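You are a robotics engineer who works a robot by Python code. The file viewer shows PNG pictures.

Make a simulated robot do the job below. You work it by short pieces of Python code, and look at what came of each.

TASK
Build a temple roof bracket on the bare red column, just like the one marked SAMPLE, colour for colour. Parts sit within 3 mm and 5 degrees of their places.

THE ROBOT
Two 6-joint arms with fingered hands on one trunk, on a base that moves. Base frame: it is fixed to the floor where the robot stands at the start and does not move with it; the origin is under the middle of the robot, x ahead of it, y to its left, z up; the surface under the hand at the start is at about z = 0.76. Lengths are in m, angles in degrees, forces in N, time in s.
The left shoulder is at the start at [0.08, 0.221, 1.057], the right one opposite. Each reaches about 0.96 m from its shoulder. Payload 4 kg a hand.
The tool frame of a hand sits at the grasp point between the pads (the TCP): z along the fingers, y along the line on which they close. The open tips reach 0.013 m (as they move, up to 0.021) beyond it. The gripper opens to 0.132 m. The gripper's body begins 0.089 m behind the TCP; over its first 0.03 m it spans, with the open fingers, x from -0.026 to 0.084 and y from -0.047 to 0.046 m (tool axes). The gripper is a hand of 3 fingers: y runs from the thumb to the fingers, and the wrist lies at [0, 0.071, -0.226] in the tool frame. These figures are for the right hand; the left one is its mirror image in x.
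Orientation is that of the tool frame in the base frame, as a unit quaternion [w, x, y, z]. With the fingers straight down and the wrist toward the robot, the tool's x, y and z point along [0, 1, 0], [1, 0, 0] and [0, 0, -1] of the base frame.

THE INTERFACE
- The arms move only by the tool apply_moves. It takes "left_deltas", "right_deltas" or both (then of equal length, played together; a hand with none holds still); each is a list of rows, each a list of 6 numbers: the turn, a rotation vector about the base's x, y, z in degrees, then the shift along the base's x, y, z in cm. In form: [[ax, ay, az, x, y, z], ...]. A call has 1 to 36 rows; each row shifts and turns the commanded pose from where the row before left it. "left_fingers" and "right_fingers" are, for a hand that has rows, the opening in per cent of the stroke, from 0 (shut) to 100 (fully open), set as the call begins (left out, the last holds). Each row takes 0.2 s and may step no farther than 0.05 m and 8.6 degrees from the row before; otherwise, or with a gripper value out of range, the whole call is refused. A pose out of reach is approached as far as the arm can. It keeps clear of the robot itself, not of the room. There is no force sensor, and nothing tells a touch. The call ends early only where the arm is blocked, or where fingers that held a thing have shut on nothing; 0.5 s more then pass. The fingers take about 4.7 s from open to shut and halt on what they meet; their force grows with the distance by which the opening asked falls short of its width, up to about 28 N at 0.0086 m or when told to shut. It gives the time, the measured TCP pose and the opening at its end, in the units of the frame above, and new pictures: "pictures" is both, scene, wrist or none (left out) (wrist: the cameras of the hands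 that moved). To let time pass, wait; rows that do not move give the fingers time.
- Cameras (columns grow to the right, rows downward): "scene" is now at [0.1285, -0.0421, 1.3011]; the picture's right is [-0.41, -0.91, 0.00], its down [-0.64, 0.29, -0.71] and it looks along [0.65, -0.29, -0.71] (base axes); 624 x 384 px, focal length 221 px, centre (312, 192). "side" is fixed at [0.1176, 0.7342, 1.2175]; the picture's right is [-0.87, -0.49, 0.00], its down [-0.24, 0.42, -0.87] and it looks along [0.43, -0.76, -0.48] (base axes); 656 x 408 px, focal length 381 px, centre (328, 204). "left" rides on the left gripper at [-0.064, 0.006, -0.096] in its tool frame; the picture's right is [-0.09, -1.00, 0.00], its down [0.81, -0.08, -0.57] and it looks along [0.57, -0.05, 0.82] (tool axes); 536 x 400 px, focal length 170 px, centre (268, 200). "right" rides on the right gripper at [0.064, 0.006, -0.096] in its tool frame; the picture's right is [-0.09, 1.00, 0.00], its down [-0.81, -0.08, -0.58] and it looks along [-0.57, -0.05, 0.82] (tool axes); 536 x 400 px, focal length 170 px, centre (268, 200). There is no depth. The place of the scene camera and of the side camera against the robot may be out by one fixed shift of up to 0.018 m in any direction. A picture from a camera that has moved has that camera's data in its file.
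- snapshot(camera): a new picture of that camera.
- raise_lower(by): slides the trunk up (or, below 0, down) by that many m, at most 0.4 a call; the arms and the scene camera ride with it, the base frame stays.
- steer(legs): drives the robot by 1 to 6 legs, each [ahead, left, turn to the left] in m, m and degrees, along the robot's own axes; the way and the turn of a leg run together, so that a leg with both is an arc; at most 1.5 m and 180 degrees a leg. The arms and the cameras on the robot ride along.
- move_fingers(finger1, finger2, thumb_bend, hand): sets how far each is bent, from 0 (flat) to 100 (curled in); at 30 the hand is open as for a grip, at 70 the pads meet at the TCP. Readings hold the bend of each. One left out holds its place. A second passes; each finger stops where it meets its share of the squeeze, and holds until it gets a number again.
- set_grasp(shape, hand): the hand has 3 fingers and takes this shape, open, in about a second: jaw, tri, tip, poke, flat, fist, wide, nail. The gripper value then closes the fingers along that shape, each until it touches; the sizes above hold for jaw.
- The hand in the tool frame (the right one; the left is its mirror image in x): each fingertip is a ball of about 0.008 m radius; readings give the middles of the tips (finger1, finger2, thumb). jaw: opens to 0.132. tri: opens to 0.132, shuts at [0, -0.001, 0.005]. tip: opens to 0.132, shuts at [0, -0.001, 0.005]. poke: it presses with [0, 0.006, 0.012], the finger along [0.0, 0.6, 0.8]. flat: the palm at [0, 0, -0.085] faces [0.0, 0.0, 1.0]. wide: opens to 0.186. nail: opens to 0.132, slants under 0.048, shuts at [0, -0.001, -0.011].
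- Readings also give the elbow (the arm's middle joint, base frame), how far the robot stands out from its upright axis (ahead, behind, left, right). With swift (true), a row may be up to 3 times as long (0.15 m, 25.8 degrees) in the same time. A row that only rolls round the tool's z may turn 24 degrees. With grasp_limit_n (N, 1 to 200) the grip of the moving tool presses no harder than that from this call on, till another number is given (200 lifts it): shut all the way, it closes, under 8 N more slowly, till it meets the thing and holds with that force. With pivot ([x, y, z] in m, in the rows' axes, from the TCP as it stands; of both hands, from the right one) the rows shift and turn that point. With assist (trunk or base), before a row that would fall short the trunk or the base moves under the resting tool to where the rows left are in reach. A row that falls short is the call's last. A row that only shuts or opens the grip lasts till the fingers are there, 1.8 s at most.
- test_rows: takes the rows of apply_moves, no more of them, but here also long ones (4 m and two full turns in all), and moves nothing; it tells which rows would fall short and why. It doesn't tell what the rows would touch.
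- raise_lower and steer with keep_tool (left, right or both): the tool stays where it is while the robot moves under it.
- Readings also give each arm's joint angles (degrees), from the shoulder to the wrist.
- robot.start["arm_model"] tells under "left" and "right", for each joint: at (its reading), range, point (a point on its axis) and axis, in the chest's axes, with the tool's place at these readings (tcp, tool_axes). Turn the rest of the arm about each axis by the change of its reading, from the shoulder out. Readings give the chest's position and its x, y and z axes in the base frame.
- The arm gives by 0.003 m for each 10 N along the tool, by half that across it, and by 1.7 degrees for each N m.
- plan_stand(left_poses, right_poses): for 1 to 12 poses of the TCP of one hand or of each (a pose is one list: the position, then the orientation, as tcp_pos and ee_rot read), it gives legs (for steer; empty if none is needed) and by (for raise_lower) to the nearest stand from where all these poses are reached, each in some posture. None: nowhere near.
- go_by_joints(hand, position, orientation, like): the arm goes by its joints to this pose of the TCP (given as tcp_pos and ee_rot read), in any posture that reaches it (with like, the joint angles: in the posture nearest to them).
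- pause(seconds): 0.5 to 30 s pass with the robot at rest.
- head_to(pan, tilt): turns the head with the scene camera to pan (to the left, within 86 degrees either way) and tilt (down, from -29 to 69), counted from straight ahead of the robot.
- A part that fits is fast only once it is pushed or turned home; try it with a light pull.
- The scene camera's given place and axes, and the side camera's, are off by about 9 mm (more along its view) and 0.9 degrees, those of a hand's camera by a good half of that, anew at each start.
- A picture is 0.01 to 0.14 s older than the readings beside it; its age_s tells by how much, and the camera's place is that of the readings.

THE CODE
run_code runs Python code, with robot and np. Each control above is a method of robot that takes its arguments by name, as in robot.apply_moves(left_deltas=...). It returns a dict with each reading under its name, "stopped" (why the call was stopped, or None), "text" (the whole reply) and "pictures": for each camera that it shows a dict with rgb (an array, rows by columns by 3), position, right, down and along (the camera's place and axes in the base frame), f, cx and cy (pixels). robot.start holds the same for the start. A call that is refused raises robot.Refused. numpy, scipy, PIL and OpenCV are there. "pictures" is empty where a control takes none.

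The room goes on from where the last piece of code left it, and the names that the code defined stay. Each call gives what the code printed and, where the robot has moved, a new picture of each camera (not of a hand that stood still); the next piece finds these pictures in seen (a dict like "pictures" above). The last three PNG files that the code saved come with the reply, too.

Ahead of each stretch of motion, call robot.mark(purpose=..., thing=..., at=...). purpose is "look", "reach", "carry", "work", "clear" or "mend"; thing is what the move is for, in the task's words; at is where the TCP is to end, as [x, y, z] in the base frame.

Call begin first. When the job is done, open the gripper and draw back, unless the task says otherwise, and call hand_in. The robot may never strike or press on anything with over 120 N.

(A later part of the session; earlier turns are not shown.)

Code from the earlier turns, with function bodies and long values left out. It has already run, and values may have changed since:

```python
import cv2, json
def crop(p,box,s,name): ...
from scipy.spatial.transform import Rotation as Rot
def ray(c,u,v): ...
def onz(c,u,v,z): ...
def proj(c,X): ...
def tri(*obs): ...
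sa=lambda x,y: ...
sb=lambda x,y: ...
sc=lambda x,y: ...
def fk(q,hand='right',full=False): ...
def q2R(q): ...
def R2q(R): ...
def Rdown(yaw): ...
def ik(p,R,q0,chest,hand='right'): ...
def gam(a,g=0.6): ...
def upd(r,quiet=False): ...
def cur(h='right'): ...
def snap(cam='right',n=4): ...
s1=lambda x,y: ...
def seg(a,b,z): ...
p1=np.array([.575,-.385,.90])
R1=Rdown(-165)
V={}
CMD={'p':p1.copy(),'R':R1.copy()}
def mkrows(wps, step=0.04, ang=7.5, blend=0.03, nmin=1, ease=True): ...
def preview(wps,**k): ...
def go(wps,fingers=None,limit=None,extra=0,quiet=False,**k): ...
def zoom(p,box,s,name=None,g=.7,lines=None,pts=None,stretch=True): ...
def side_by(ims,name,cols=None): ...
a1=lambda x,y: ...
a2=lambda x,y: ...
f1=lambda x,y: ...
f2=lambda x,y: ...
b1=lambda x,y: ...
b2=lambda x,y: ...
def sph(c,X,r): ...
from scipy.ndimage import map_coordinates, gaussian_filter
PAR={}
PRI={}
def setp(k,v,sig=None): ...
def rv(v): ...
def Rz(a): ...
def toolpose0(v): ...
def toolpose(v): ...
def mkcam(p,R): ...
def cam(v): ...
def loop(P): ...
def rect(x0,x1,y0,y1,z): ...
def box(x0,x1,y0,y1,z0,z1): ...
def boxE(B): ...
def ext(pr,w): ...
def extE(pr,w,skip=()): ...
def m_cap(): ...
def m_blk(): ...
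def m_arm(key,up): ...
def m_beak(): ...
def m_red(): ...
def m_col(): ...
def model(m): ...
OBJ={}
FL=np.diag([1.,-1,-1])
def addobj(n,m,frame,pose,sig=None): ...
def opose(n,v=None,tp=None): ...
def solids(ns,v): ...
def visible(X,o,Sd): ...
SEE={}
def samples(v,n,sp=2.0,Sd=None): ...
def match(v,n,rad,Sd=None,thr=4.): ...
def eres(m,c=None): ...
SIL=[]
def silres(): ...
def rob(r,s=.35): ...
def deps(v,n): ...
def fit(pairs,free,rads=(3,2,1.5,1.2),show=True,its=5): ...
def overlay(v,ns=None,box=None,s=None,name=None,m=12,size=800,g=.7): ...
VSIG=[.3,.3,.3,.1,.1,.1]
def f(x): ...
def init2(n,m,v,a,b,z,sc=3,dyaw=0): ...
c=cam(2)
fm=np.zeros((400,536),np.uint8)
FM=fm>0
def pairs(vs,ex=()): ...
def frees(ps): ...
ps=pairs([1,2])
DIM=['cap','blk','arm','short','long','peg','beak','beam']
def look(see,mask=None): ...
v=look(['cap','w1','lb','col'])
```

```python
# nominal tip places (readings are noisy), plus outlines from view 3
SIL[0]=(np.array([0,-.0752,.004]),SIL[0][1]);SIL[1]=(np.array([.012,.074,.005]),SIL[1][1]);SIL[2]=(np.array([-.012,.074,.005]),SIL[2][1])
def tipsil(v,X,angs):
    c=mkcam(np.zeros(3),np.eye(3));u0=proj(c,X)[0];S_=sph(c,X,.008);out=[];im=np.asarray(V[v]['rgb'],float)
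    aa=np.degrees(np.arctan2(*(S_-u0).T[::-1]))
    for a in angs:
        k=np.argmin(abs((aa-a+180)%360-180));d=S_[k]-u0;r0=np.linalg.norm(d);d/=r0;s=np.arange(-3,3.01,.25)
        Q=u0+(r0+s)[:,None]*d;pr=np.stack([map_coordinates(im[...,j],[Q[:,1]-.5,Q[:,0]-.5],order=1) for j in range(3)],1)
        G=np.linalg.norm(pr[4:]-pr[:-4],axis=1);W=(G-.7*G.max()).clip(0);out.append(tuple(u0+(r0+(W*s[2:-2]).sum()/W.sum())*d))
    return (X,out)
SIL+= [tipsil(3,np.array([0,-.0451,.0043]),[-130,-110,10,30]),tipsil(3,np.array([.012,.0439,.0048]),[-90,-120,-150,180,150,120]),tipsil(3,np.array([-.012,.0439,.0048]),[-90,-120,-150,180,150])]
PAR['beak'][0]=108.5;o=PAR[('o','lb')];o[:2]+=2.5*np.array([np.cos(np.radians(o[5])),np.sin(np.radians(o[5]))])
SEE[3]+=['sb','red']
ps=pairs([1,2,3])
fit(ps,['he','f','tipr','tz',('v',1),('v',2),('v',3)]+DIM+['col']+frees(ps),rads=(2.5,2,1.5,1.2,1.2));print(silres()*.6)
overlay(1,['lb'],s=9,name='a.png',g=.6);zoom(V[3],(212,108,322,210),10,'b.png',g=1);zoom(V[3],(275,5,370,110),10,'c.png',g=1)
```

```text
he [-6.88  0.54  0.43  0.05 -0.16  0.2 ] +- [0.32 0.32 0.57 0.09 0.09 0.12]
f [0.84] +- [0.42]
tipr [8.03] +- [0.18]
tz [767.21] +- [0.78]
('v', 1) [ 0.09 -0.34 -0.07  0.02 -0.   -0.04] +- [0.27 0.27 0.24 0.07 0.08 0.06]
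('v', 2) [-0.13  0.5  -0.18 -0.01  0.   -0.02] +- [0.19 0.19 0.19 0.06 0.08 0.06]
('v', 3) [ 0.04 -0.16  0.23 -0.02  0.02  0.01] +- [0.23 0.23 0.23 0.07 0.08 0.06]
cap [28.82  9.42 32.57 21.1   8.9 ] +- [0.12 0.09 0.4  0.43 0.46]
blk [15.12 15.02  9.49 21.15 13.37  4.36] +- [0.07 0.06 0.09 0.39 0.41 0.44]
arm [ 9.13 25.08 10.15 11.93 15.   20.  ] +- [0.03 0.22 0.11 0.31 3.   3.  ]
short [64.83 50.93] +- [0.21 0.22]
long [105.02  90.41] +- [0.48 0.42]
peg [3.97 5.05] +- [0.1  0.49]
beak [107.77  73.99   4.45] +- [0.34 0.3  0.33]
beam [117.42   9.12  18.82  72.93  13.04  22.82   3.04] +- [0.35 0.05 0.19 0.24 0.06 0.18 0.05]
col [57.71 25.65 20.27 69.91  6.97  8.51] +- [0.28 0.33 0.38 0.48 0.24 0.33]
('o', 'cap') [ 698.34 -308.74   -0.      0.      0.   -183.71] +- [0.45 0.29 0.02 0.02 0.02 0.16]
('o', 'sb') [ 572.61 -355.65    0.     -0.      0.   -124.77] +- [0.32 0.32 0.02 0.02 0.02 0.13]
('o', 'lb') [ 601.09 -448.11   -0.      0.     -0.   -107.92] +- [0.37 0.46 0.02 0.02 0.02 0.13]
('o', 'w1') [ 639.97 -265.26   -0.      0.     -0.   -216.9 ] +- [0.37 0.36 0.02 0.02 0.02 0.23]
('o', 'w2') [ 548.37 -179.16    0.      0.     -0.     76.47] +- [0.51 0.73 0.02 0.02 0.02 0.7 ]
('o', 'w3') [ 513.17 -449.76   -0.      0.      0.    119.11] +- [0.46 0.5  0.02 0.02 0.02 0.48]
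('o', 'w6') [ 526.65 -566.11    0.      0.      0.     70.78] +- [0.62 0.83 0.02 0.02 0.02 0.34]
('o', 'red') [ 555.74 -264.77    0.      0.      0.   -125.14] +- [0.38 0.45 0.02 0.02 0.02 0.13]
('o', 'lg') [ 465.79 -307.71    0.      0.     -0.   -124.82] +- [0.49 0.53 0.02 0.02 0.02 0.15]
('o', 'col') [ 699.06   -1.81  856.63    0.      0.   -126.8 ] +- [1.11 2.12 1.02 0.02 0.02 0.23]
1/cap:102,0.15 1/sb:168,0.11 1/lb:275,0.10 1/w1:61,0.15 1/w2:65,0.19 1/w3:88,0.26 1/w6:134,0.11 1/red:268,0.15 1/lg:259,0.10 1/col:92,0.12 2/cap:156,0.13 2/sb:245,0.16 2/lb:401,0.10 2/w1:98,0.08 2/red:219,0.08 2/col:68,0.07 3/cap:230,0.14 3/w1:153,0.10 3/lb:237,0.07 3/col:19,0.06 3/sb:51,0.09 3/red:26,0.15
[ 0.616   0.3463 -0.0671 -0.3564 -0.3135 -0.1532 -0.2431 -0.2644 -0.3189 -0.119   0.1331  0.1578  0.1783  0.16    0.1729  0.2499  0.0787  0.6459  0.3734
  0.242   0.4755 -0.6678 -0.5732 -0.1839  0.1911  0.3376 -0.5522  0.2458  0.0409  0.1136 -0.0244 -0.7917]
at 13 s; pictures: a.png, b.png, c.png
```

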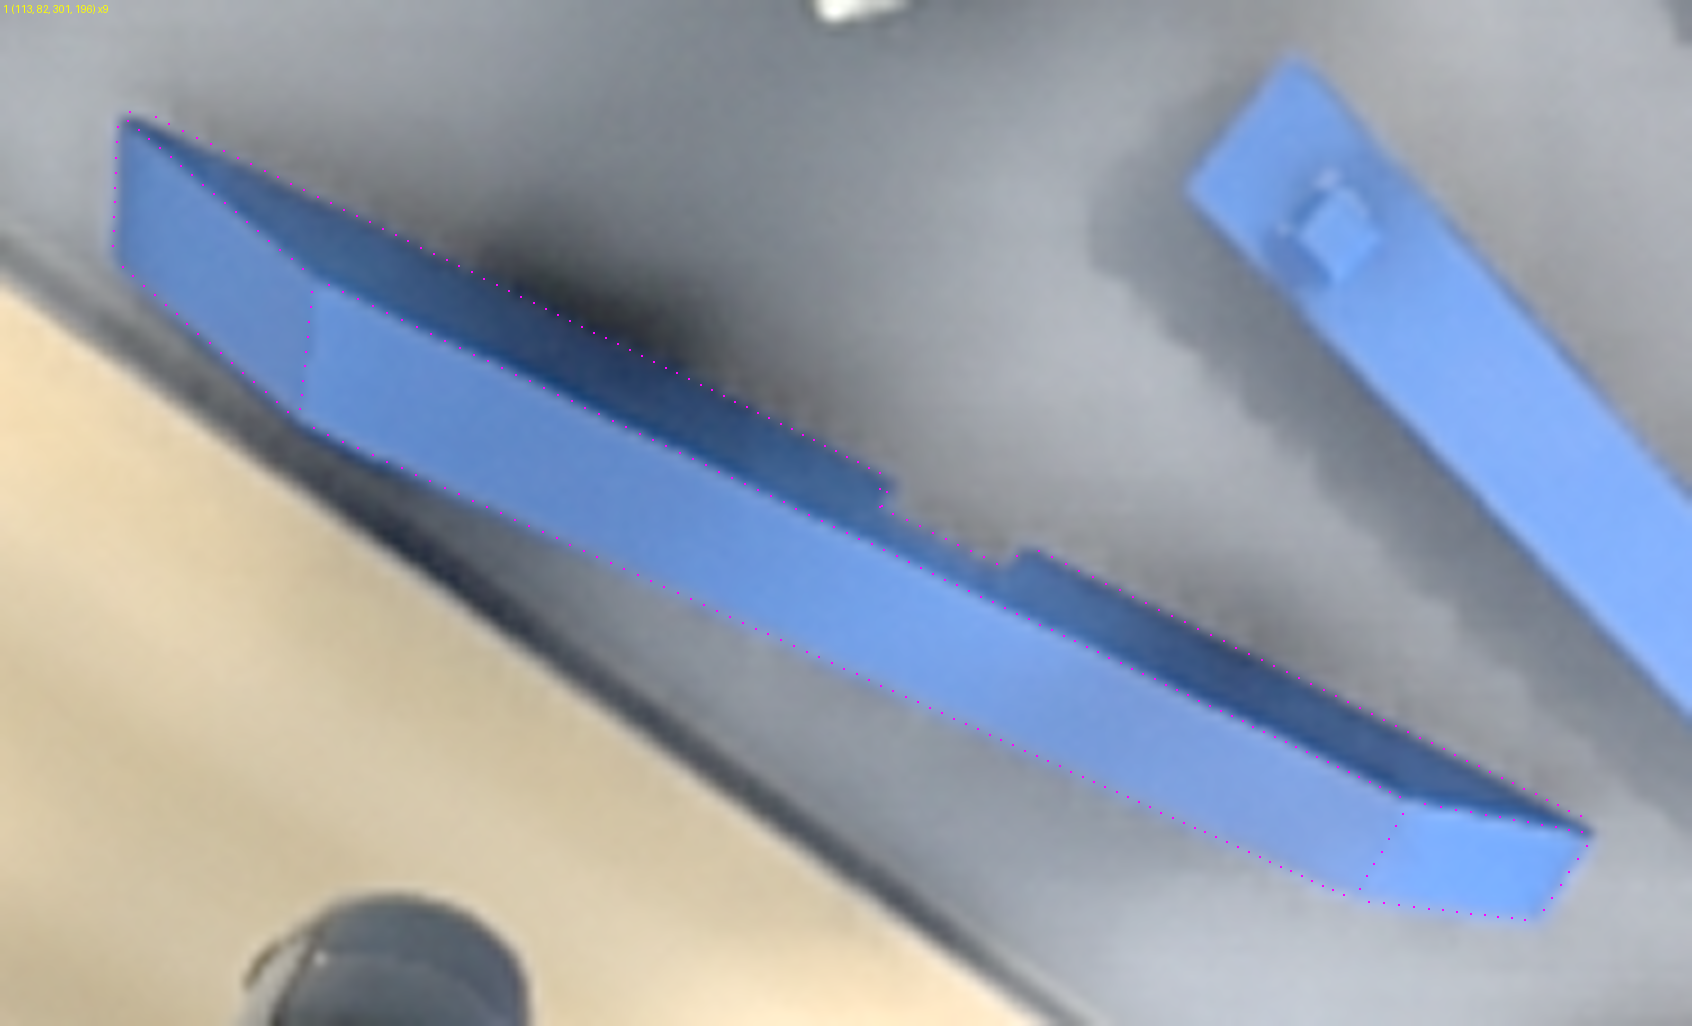

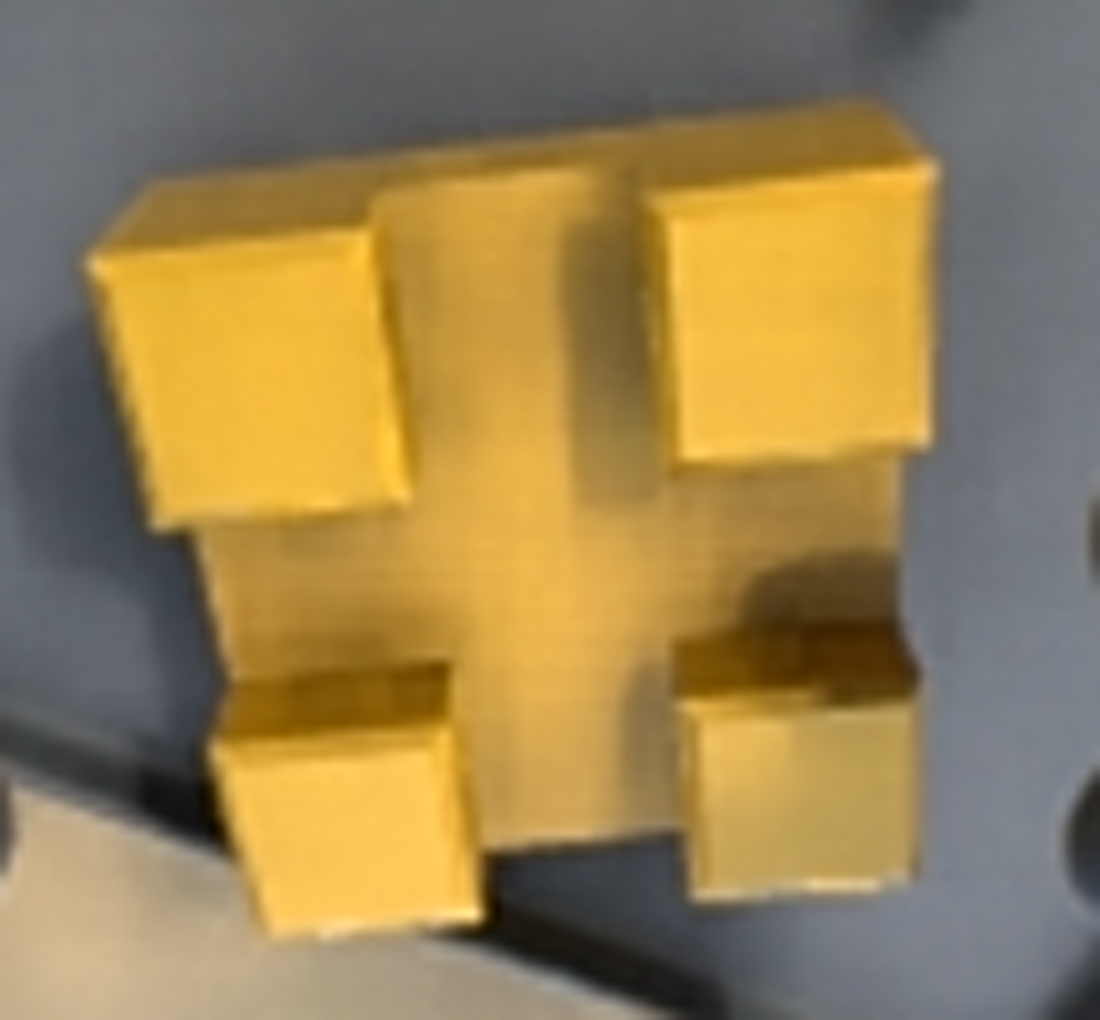

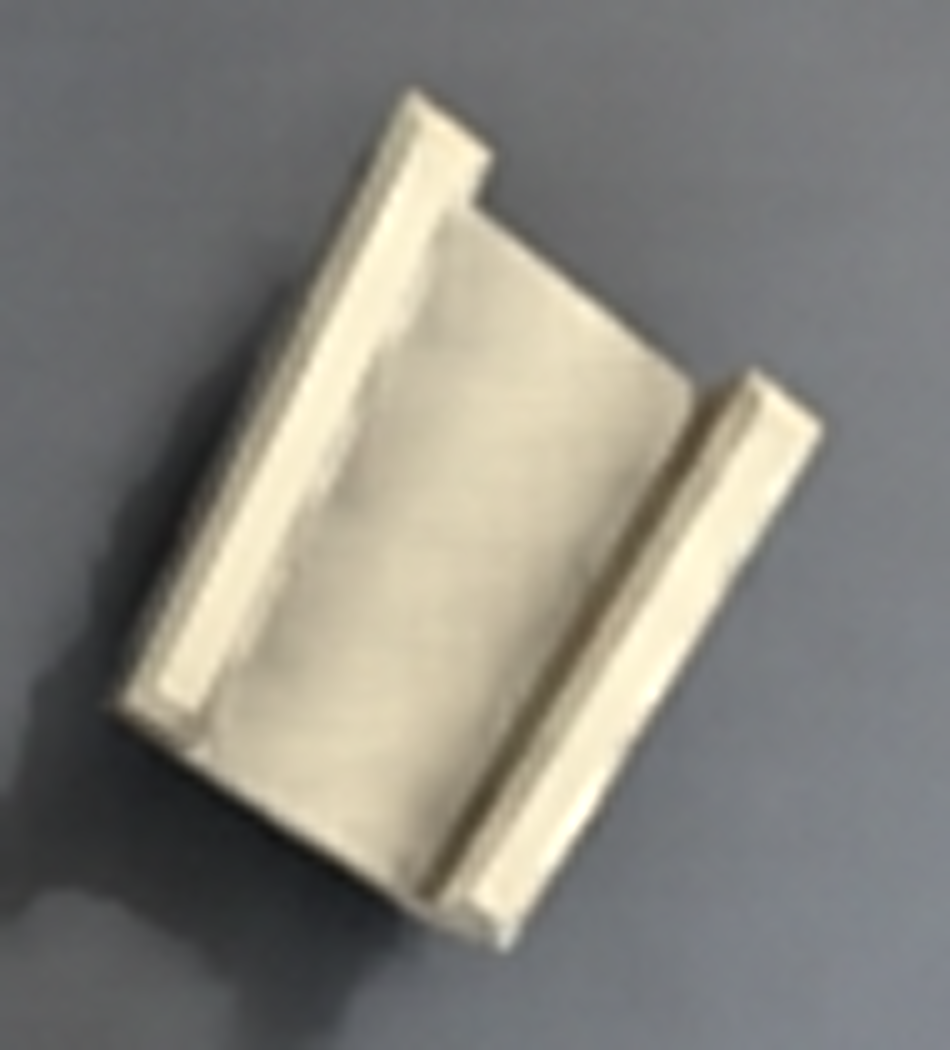

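```python
def grip(f,limit=None,n=1,quiet=False):
    kw={} if limit is None else dict(grasp_limit_n=limit)
    r=upd(robot.apply_moves(right_deltas=[[0]*6]*n,right_fingers=float(f),**kw),quiet);print('   tips',r['right_fingertips'],r['right_bend']);return r
pc,Rc=opose('cap');Rg=Rdown(PAR[('o','cap')][5]);pg=pc+[0,0,.020]+Rg[:,1]*.0005
robot.mark(purpose='reach',thing='yellow cap block',at=list(pg))
go([(pg,Rg)],step=.02)
r=grip(0,10);print(r['text'])
v=look(['cap','w1','lb']);overlay(v,box=(130,50,430,330),s=4,name='a.png')
```

```text
t 14.1 stopped None tcp [0.6978, -0.3078, 0.788] rot [0.0, 0.032, 0.999, 0.0] open 0.0739 q [1.6, 41.6, 0.0, 60.4, 139.3, 100.3, 84.0] chest [0.0045, -0.0001, 1.235]
   err mm [-0.6  0.4  0.8] deg [0.   0.   0.04]
t 15.6 stopped None tcp [0.6976, -0.3077, 0.7876] rot [0.0, 0.032, 0.999, 0.0] open 0.0539 q [1.6, 41.6, 0.0, 60.4, 139.3, 100.4, 84.0] chest [0.0046, -0.0001, 1.235]
   tips [[0.0121, 0.0352, 0.005], [-0.0119, 0.035, 0.0053], [0.0011, -0.0352, 0.0041]] [54.0, 54.0, 54.0]
t: 15.6
left_tcp_pos: [0.5987, 0.5056, 0.6911]
left_ee_rot: [0.103, 0.686, 0.685, 0.222]
left_opening: 0.132
left_shape: jaw
left_bend: [30.0, 30.0, 30.0]
left_fingertips: [[-0.012, 0.0739, 0.0054], [0.0118, 0.0744, 0.0056], [-0.0005, -0.075, 0.004]]
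left_joint angles: [27.2, 24.9, 0.0, 73.3, -14.3, -105.7, -26.8]
left_elbow: [0.2511, 0.3106, 0.9091]
right_tcp_pos: [0.6976, -0.3077, 0.7876]
right_ee_rot: [0.0, 0.032, 0.999, 0.0]
right_opening: 0.0539
right_shape: jaw
right_bend: [54.0, 54.0, 54.0]
right_fingertips: [[0.0121, 0.0352, 0.005], [-0.0119, 0.035, 0.0053], [0.0011, -0.0352, 0.0041]]
right_joint angles: [1.6, 41.6, 0.0, 60.4, 139.3, 100.4, 84.0]
right_elbow: [0.3578, -0.2241, 0.9807]
right joints allow a turn about the tool's z of: [40.0, -60.0]
trunk travel left (down, up): [-0.489, 0.351]
robot x, y, heading: [0.0036, -0.0004, 0.1]
stands out: [0.749, 0.29, 0.532, 0.38]
chest position: [0.0046, -0.0001, 1.235]
chest axes: [[1.0, 0.0, -0.0034], [0.0, 1.0, -0.0005], [0.0034, 0.0005, 1.0]]
head pan, tilt: [-24.3, 44.7]
view 4 camtool-cmd [1.6 1.  0.9] [ 0.02 -0.01  0.05] read-cmd [-0.8  0.5  0.4] [0.   0.   0.04] open 0.0539 tips [[0.0121, 0.0352, 0.005], [-0.0119, 0.035, 0.0053], [0.0011, -0.0352, 0.0041]] [54.0, 54.0, 54.0]
at 16 s; pictures: scene, right, side, a.png
```

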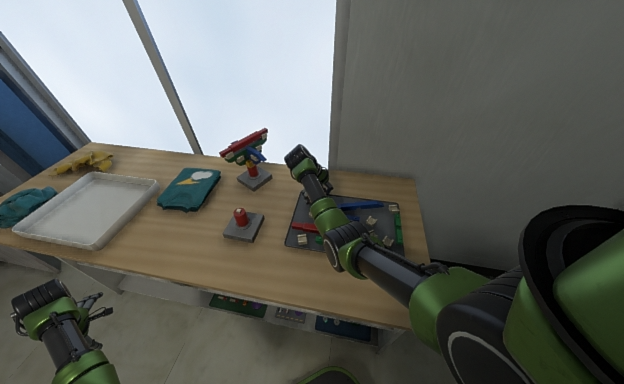

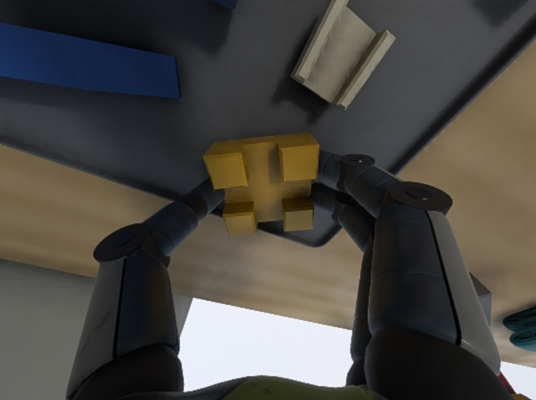

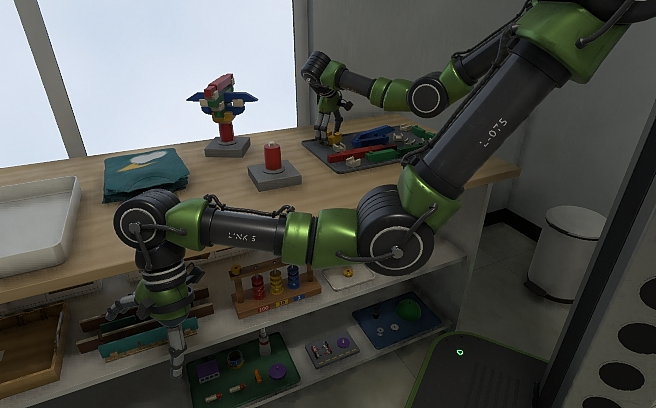

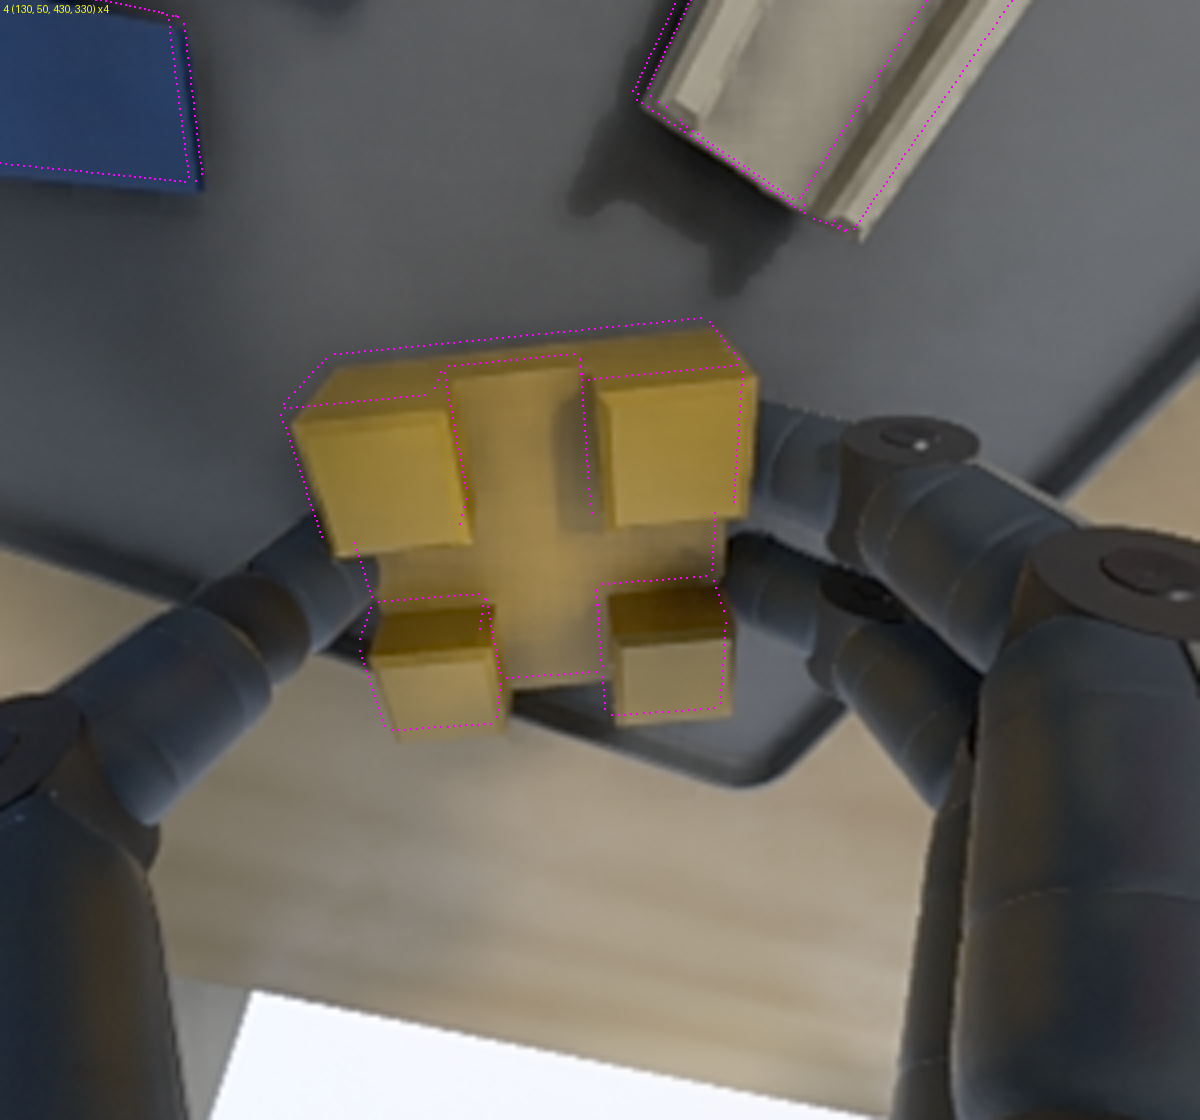

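```python
def srcs(v):
    r=V[v]['read'];return [toolpose0(v),(np.array(r['right_tcp_pos']),q2R(r['right_ee_rot'])),V[v]['cmd']]
def settp(v,w=(.2,.45,.35),wr=(.4,.4,.2),sig=None):
    s=srcs(v);V[v]['tp']=(sum(a*x[0] for a,x in zip(w,s)),Rot.from_matrix([x[1] for x in s]).mean(wr).as_matrix());setp(('v',v),np.zeros(6),sig or VSIG)
V[1]['cmd']=(p1,R1);V[2]['cmd']=(np.array([.668,-.333,.855]),Rdown(-185))
VSIG=[.5,.5,.5,.12,.12,.12]
for v in (1,2,3,4): settp(v)
def reframe(n,new,frame,v,sig):
    p,R=opose(n,v)
    if frame=='hand':
        pt,Rt=toolpose(v);p=FL@Rt.T@(p-pt);R=FL@Rt.T@R
    elif frame!='world':
        pt,Rt=opose(frame,v);p=Rt.T@(p-pt);R=Rt.T@R
    yaw=np.degrees(np.arctan2(R[1,0]-R[0,1],R[0,0]+R[1,1]));t=np.degrees(Rot.from_matrix(Rz(-yaw)@R).as_rotvec())
    addobj(new,OBJ[n][0],frame,[*(p*1000),t[0],t[1],yaw],sig)
reframe('cap','capH0','hand',4,[3,3,2,2,2,3]);SEE[4]=['capH0','w1','lb','sb']
PRI['f']=(np.zeros(1),np.array([.5]))
ps=pairs([1,2,3,4])
fit(ps,['he','f','tipr','tz']+[('v',v) for v in(1,2,3,4)]+DIM+['col']+frees(ps),rads=(3,2.5,2,1.5,1.2,1.2))
def cmp(v):
    p,R=toolpose(v);print(v,'src-fit (cam,read,cmd)',*[np.round(np.r_[(a-p)*1000,np.degrees(Rot.from_matrix(b@R.T).as_rotvec())],2) for a,b in srcs(v)])
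for v in(1,2,3,4):cmp(v)
```

```text
he [-6.88  0.24  0.92 -0.05 -0.29  0.14] +- [0.3  0.32 0.54 0.09 0.09 0.14]
f [0.3] +- [0.32]
tipr [8.05] +- [0.17]
tz [766.57] +- [0.8]
('v', 1) [ 0.25 -0.56 -0.49  0.03  0.    0.  ] +- [0.4  0.39 0.35 0.08 0.09 0.07]
('v', 2) [-0.32  0.31  0.45 -0.09 -0.01 -0.01] +- [0.27 0.26 0.27 0.07 0.08 0.06]
('v', 3) [ 0.07  0.27  0.24  0.04  0.09 -0.06] +- [0.29 0.29 0.28 0.07 0.09 0.06]
('v', 4) [-0.   -0.01 -0.24  0.02 -0.06 -0.  ] +- [0.29 0.3  0.33 0.09 0.1  0.06]
cap [28.95  9.49 32.37 20.78  8.67] +- [0.13 0.07 0.38 0.39 0.42]
blk [15.11 15.05  9.48 20.68 12.93  4.03] +- [0.07 0.07 0.08 0.36 0.37 0.42]
arm [ 9.14 24.63 10.17 11.49 15.   20.  ] +- [0.03 0.22 0.11 0.32 3.   3.  ]
short [64.95 51.  ] +- [0.24 0.24]
long [105.13  90.46] +- [0.52 0.45]
peg [3.98 5.04] +- [0.1  0.48]
beak [107.74  73.92   3.87] +- [0.39 0.32 0.26]
beam [118.33   9.1   18.76  71.76  13.04  22.83   3.04] +- [0.42 0.05 0.18 0.27 0.06 0.18 0.05]
col [57.89 25.71 20.45 70.29  6.96  8.43] +- [0.3  0.33 0.39 0.51 0.24 0.32]
('o', 'cap') [ 698.43 -308.6    -0.      0.      0.   -183.65] +- [0.49 0.33 0.02 0.02 0.02 0.17]
('o', 'sb') [ 572.47 -355.81    0.     -0.      0.   -124.64] +- [0.38 0.4  0.02 0.02 0.02 0.15]
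('o', 'lb') [ 601.09 -448.28   -0.      0.     -0.   -107.86] +- [0.45 0.56 0.02 0.02 0.02 0.14]
('o', 'w1') [ 639.79 -264.93   -0.      0.     -0.   -216.83] +- [0.4  0.4  0.02 0.02 0.02 0.18]
('o', 'w2') [ 547.9  -179.11    0.     -0.     -0.     76.65] +- [0.58 0.79 0.02 0.02 0.02 0.71]
('o', 'w3') [ 513.28 -449.99   -0.      0.      0.    119.34] +- [0.57 0.64 0.02 0.02 0.02 0.48]
('o', 'w6') [ 526.92 -566.12    0.      0.      0.     70.86] +- [0.74 0.99 0.02 0.02 0.02 0.35]
('o', 'red') [ 556.17 -264.05    0.     -0.     -0.   -124.96] +- [0.43 0.51 0.02 0.02 0.02 0.15]
('o', 'lg') [ 465.66 -308.24    0.      0.     -0.   -124.59] +- [0.6  0.62 0.02 0.02 0.02 0.17]
('o', 'col') [ 698.76    0.08  856.01    0.      0.   -126.57] +- [1.19 2.23 1.01 0.02 0.02 0.24]
('o', 'capH0') [ -0.16   0.47 -19.96   0.8    0.08   0.08] +- [0.35 0.22 0.68 0.29 0.17 0.17]
1/cap:103,0.15 1/sb:167,0.10 1/lb:277,0.12 1/w1:60,0.14 1/w2:66,0.19 1/w3:87,0.35 1/w6:136,0.10 1/red:266,0.12 1/lg:261,0.11 1/col:90,0.13 2/cap:156,0.13 2/sb:245,0.16 2/lb:400,0.09 2/w1:98,0.09 2/red:229,0.06 2/col:67,0.08 3/cap:228,0.15 3/w1:150,0.11 3/lb:239,0.07 3/col:19,0.08 3/sb:51,0.11 3/red:18,0.19 4/capH0:314,0.13 4/w1:235,0.09 4/lb:241,0.08
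1 src-fit (cam,read,cmd) [ 0.28  0.71  1.19  0.03  0.06 -0.  ] [-0.08  0.83 -0.03 -0.15  0.02  0.02] [-0.78  0.13  0.77  0.11 -0.18 -0.05]
2 src-fit (cam,read,cmd) [ 0.46 -0.53  0.7   0.01  0.01 -0.01] [-0.55 -0.47 -0.12  0.15  0.01  0.01] [ 1.35  0.03 -1.52  0.15  0.01  0.05]
3 src-fit (cam,read,cmd) [ 0.17 -0.03  0.03  0.04 -0.04 -0.  ] [ 0.04 -0.42 -0.27 -0.   -0.04  0.1 ] [-0.36 -0.22 -0.37 -0.24 -0.27  0.11]
4 src-fit (cam,read,cmd) [ 1.65  0.57  0.77 -0.01  0.05  0.02] [-0.74  0.11  0.27 -0.03  0.06  0.01] [ 0.03 -0.43 -0.12 -0.03  0.06 -0.03]
at 16 s; pictures: none, as the robot has not moved
```

```python
VSIG=[.45,.45,.45,.08,.08,.08]
def settp(v,w=(.25,.6,.15),wr=(.7,.3,0),sig=None):
    s=srcs(v);V[v]['tp']=(sum(a*x[0] for a,x in zip(w,s)),Rot.from_matrix([x[1] for x in s]).mean(wr).as_matrix());setp(('v',v),np.zeros(6),sig or VSIG)
for v in (1,2,3,4): settp(v)
def fmask(tips):
    c=mkcam(np.zeros(3),np.eye(3));m=np.zeros((400,536),np.uint8)
    for poly in ([(420,665),(515,760),(560,1200),(185,1200),(245,770)],[(1180,535),(1400,580),(1535,1200),(1030,1200),(1085,700)]):
        cv2.fillPoly(m,[(np.array(poly)/3).astype(np.int32)],1)
    for t in tips:
        t=np.array(t);k=np.array([t[0],np.sign(t[1])*(.030+.28*abs(t[1])),-.05]);h=np.concatenate([sph(c,t+(k-t)*.3,.010),sph(c,k,.012)])
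        cv2.fillConvexPoly(m,cv2.convexHull(h.astype(np.int32)),1)
    return m>0
def look(see,contact=False):
    v=max(k for k in V if isinstance(k,int))+1;V[v]=snap();SEE[v]=list(see);r=V[v]['read']
    V[v]['cmd']=(CMD['p'].copy(),CMD['R'].copy());settp(v,w=(.3,.7,0) if contact else (.25,.6,.15));V[v]['mask']=fmask(r['right_fingertips'])
    print('view',v);return v
pA=np.array([.645,-.105,.905])
robot.mark(purpose='carry',thing='yellow cap block',at=list(pA))
go([(CMD['p']+[0,0,.06],None),(pA,Rdown(-124))],blend=.035)
reframe('capH0','capH','hand',4,[3,3,2,2,2,3])
v=look(['capH','col']);overlay(v,box=(0,0,536,400),s=3,name='a.png')
```

```text
t 18.8 stopped None tcp [0.6446, -0.1028, 0.9041] rot [-0.001, -0.468, 0.884, -0.002] open 0.0539 q [-17.3, 33.4, 0.0, 96.1, 149.2, 99.9, 37.8] chest [0.0043, 0.0005, 1.235]
   err mm [-0.4  2.2 -0.9] deg [-0.26 -0.01 -0.21]
view 5
at 19 s; pictures: scene, right, side, a.png
```

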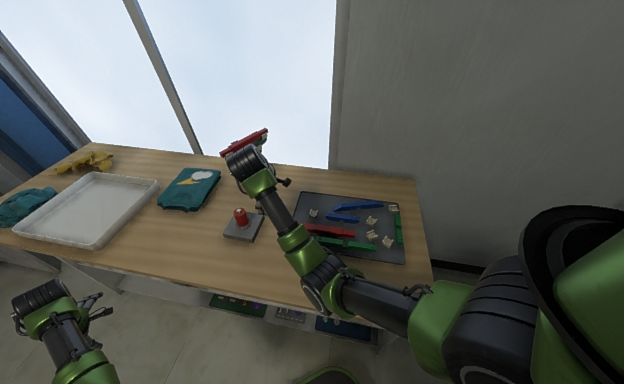

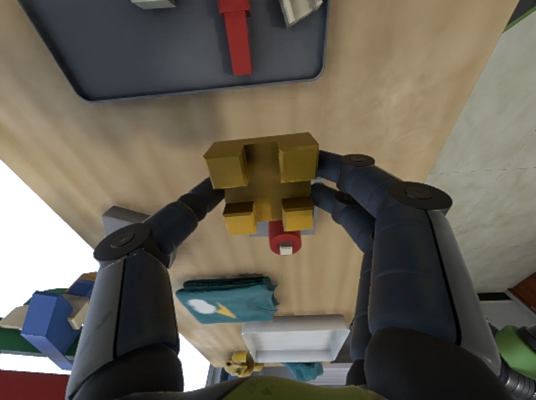

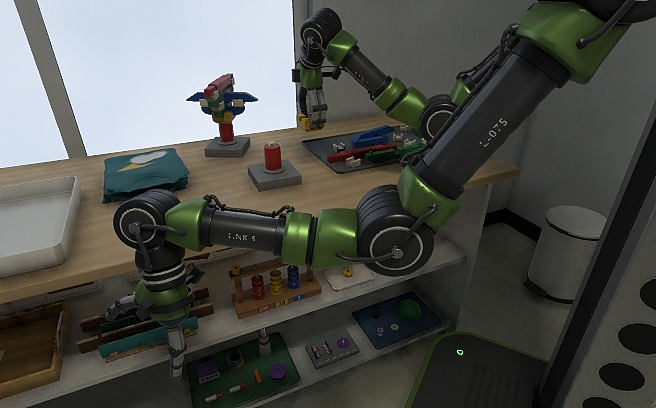

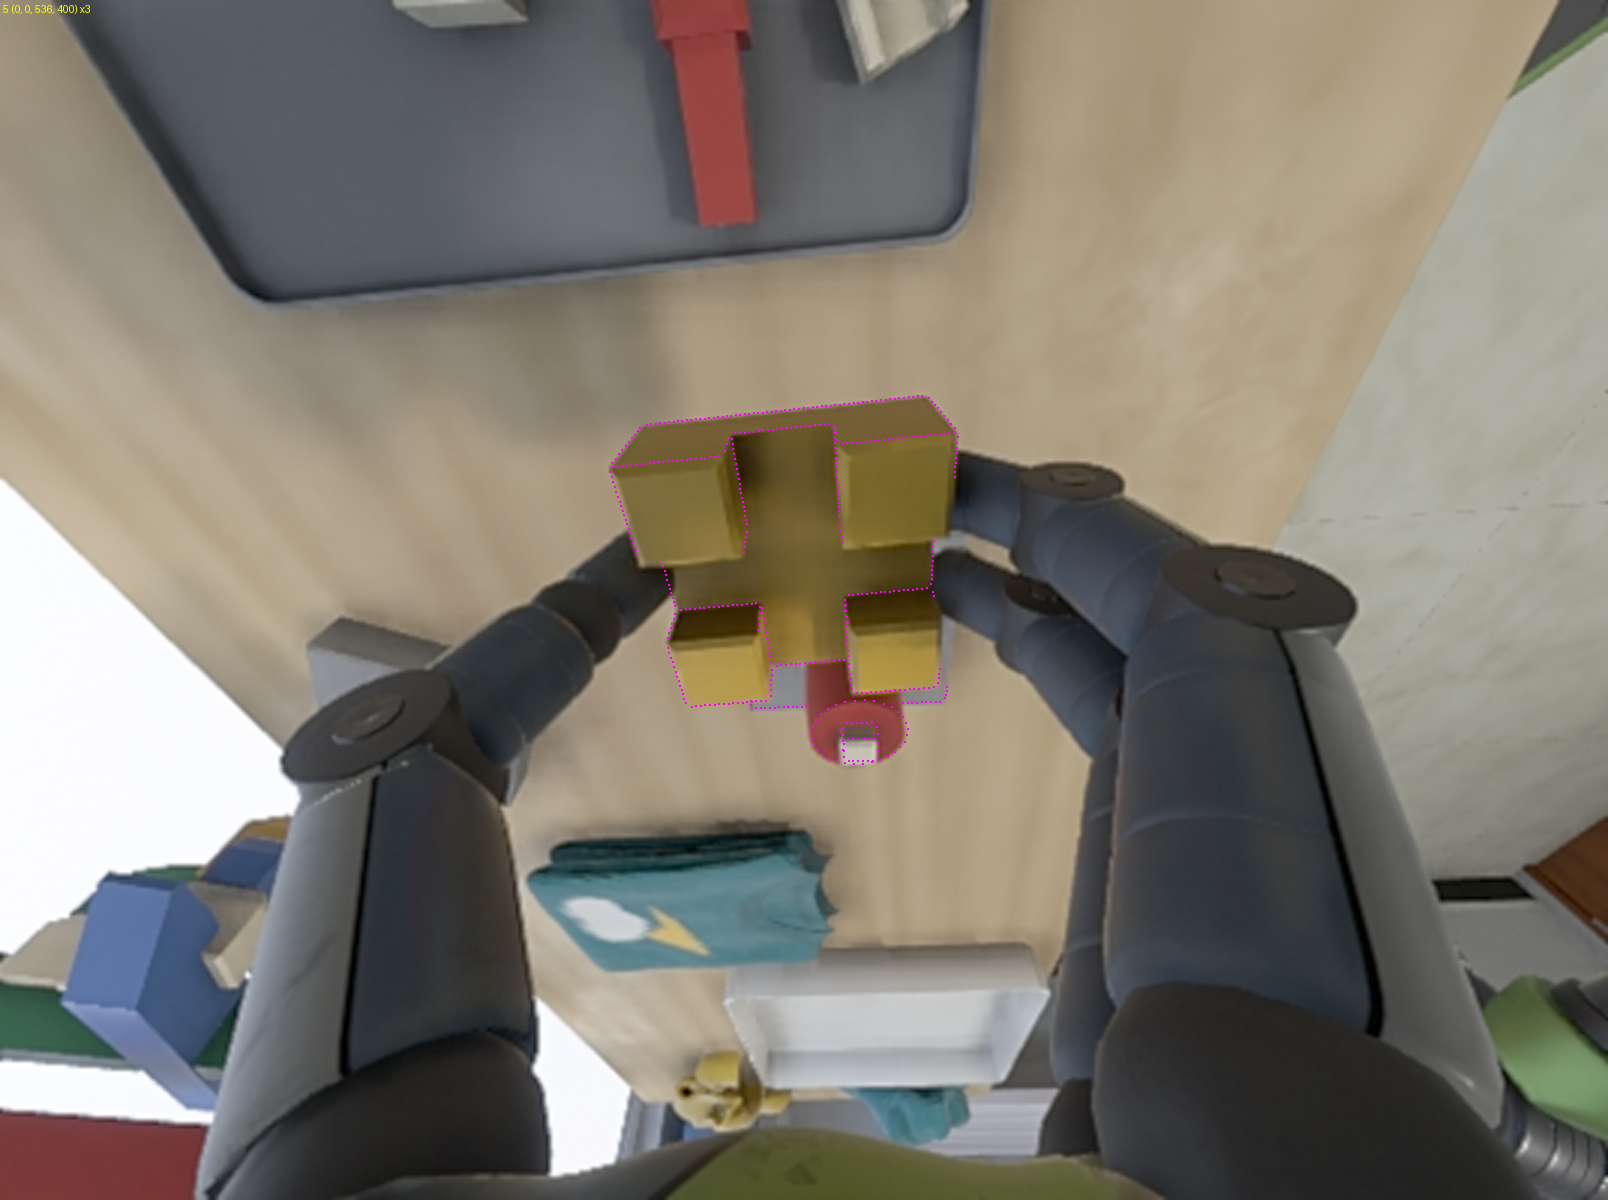

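```python
SEE[5]+=['red','w1','w2'];V[4]['mask']=fmask(V[4]['read']['right_fingertips'])
def gfit(vs,rads=(2,1.5,1.2),show=False,ex=()):
    ps=pairs(vs,ex);fit(ps,['he','f','tipr','tz']+[('v',v) for v in vs]+DIM+['col']+frees(ps),rads=rads,show=show)
def pr(*ks):
    for k in ks: print(k,np.round(PAR[k] if k in PAR and ('o',k) not in PAR else PAR[('o',k)],2))
gfit([1,2,3,4,5],show=True);cmp(5)
side_by([overlay(5,box=(255,210,320,265),s=12),zoom(V[5],(255,210,320,265),12)],'b.png')
def place_pose(held,pT,RT):
    ph,Rh=opose(held,tp=(np.zeros(3),np.eye(3)));R=RT@Rh.T;return pT-R@ph,R
pT,RT=opose('col');pp,Rp=place_pose('capH',pT,RT);print(pp,Rp)
robot.mark(purpose='carry',thing='yellow cap block',at=list(pp))
go([(pp+[0,0,.019],Rp)],step=.03)
v=look(['capH','col']);overlay(v,box=(0,0,536,400),s=3,name='a.png')
```

```text
he [-6.97  0.37  0.98 -0.09 -0.26  0.28] +- [0.27 0.25 0.5  0.07 0.07 0.1 ]
f [0.35] +- [0.29]
tipr [8.04] +- [0.17]
tz [766.54] +- [0.66]
('v', 1) [ 0.2  -0.37 -0.33  0.03 -0.02 -0.01] +- [0.33 0.34 0.29 0.05 0.07 0.04]
('v', 2) [ 0.05  0.38  0.24 -0.04 -0.01 -0.  ] +- [0.23 0.23 0.23 0.05 0.06 0.04]
('v', 3) [ 0.08  0.2   0.29 -0.    0.04 -0.04] +- [0.23 0.23 0.25 0.06 0.07 0.04]
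('v', 4) [ 0.11 -0.18 -0.26  0.01 -0.04 -0.02] +- [0.24 0.24 0.27 0.07 0.07 0.05]
('v', 5) [-0.43 -0.03  0.04 -0.02  0.06 -0.01] +- [0.37 0.38 0.37 0.07 0.07 0.06]
cap [28.94  9.51 32.38 20.79  8.67] +- [0.1  0.05 0.34 0.36 0.39]
blk [15.1  15.05  9.48 20.75 13.02  4.1 ] +- [0.05 0.05 0.07 0.27 0.27 0.31]
arm [ 9.13 24.7  10.15 11.6  15.   20.  ] +- [0.03 0.19 0.11 0.3  3.   3.  ]
short [64.88 50.92] +- [0.18 0.21]
long [105.16  90.49] +- [0.44 0.38]
peg [3.98 5.06] +- [0.1  0.49]
beak [107.63  73.83   3.89] +- [0.28 0.26 0.25]
beam [118.34   9.13  18.69  71.74  13.04  22.74   3.04] +- [0.27 0.04 0.17 0.19 0.05 0.17 0.04]
col [57.88 25.68 20.31 69.92  7.15  8.6 ] +- [0.19 0.27 0.19 0.29 0.17 0.26]
('o', 'cap') [ 698.54 -308.59   -0.      0.      0.   -183.82] +- [0.41 0.29 0.02 0.02 0.02 0.14]
('o', 'sb') [ 572.51 -355.4     0.     -0.      0.   -124.79] +- [0.32 0.33 0.02 0.02 0.02 0.11]
('o', 'lb') [ 600.85 -447.9    -0.      0.     -0.   -108.02] +- [0.4  0.47 0.02 0.02 0.02 0.1 ]
('o', 'w1') [ 640.01 -264.76   -0.      0.     -0.   -216.99] +- [0.31 0.29 0.02 0.02 0.02 0.15]
('o', 'w2') [ 548.62 -178.7     0.     -0.     -0.     75.8 ] +- [0.37 0.43 0.02 0.02 0.02 0.54]
('o', 'w3') [ 513.11 -449.34   -0.      0.      0.    119.21] +- [0.45 0.5  0.02 0.02 0.02 0.47]
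('o', 'w6') [ 526.45 -565.41    0.      0.      0.     70.72] +- [0.58 0.76 0.02 0.02 0.02 0.33]
('o', 'red') [ 556.45 -263.49   -0.      0.     -0.   -125.08] +- [0.3  0.32 0.02 0.02 0.02 0.11]
('o', 'lg') [ 465.84 -307.5     0.      0.     -0.   -124.75] +- [0.41 0.43 0.02 0.02 0.02 0.13]
('o', 'col') [ 699.67   -0.31  856.1     0.      0.   -126.79] +- [0.71 1.01 0.78 0.02 0.02 0.18]
('o', 'capH0') [ -0.16   0.4  -20.05   0.75   0.06  -0.05] +- [0.32 0.21 0.59 0.29 0.16 0.14]
('o', 'capH') [ -0.35   0.41 -20.39   0.65   0.09  -0.02] +- [0.33 0.22 0.59 0.29 0.22 0.15]
1/cap:103,0.14 1/sb:170,0.10 1/lb:276,0.12 1/w1:60,0.14 1/w2:66,0.24 1/w3:87,0.33 1/w6:136,0.10 1/red:267,0.14 1/lg:261,0.10 1/col:92,0.18 2/cap:155,0.13 2/sb:245,0.16 2/lb:400,0.09 2/w1:98,0.09 2/red:230,0.05 2/col:68,0.07 3/cap:228,0.15 3/w1:152,0.11 3/lb:238,0.07 3/col:19,0.08 3/sb:51,0.10 3/red:18,0.19 4/capH0:293,0.14 4/w1:235,0.09 4/lb:240,0.08 5/capH:272,0.15 5/col:74,0.11 5/red:121,0.24 5/w1:6,0.62 5/w2:41,0.23
5 src-fit (cam,read,cmd) [ 1.26 -1.05  0.13  0.04 -0.09  0.06] [ 0.07  0.82 -0.27 -0.01  0.01 -0.1 ] [ 0.47 -1.38  0.63  0.24  0.02  0.1 ]
[ 0.6993 -0.0005  0.8765] [[-0.5986 -0.801  -0.01  ]
 [-0.8011  0.5986  0.0056]
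 [ 0.0015  0.0114 -0.9999]]
t 20.7 stopped None tcp [0.6994, -0.0004, 0.8941] rot [-0.003, -0.448, 0.894, 0.003] open 0.0539 q [-24.9, 46.0, 0.0, 70.7, 145.8, 94.3, 52.1] chest [0.0041, 0.0015, 1.2354]
   err mm [ 0.1  0.1 -1.4] deg [-0.17 -0.11  0.  ]
view 6
at 21 s; pictures: scene, right, side, b.png, a.png
```

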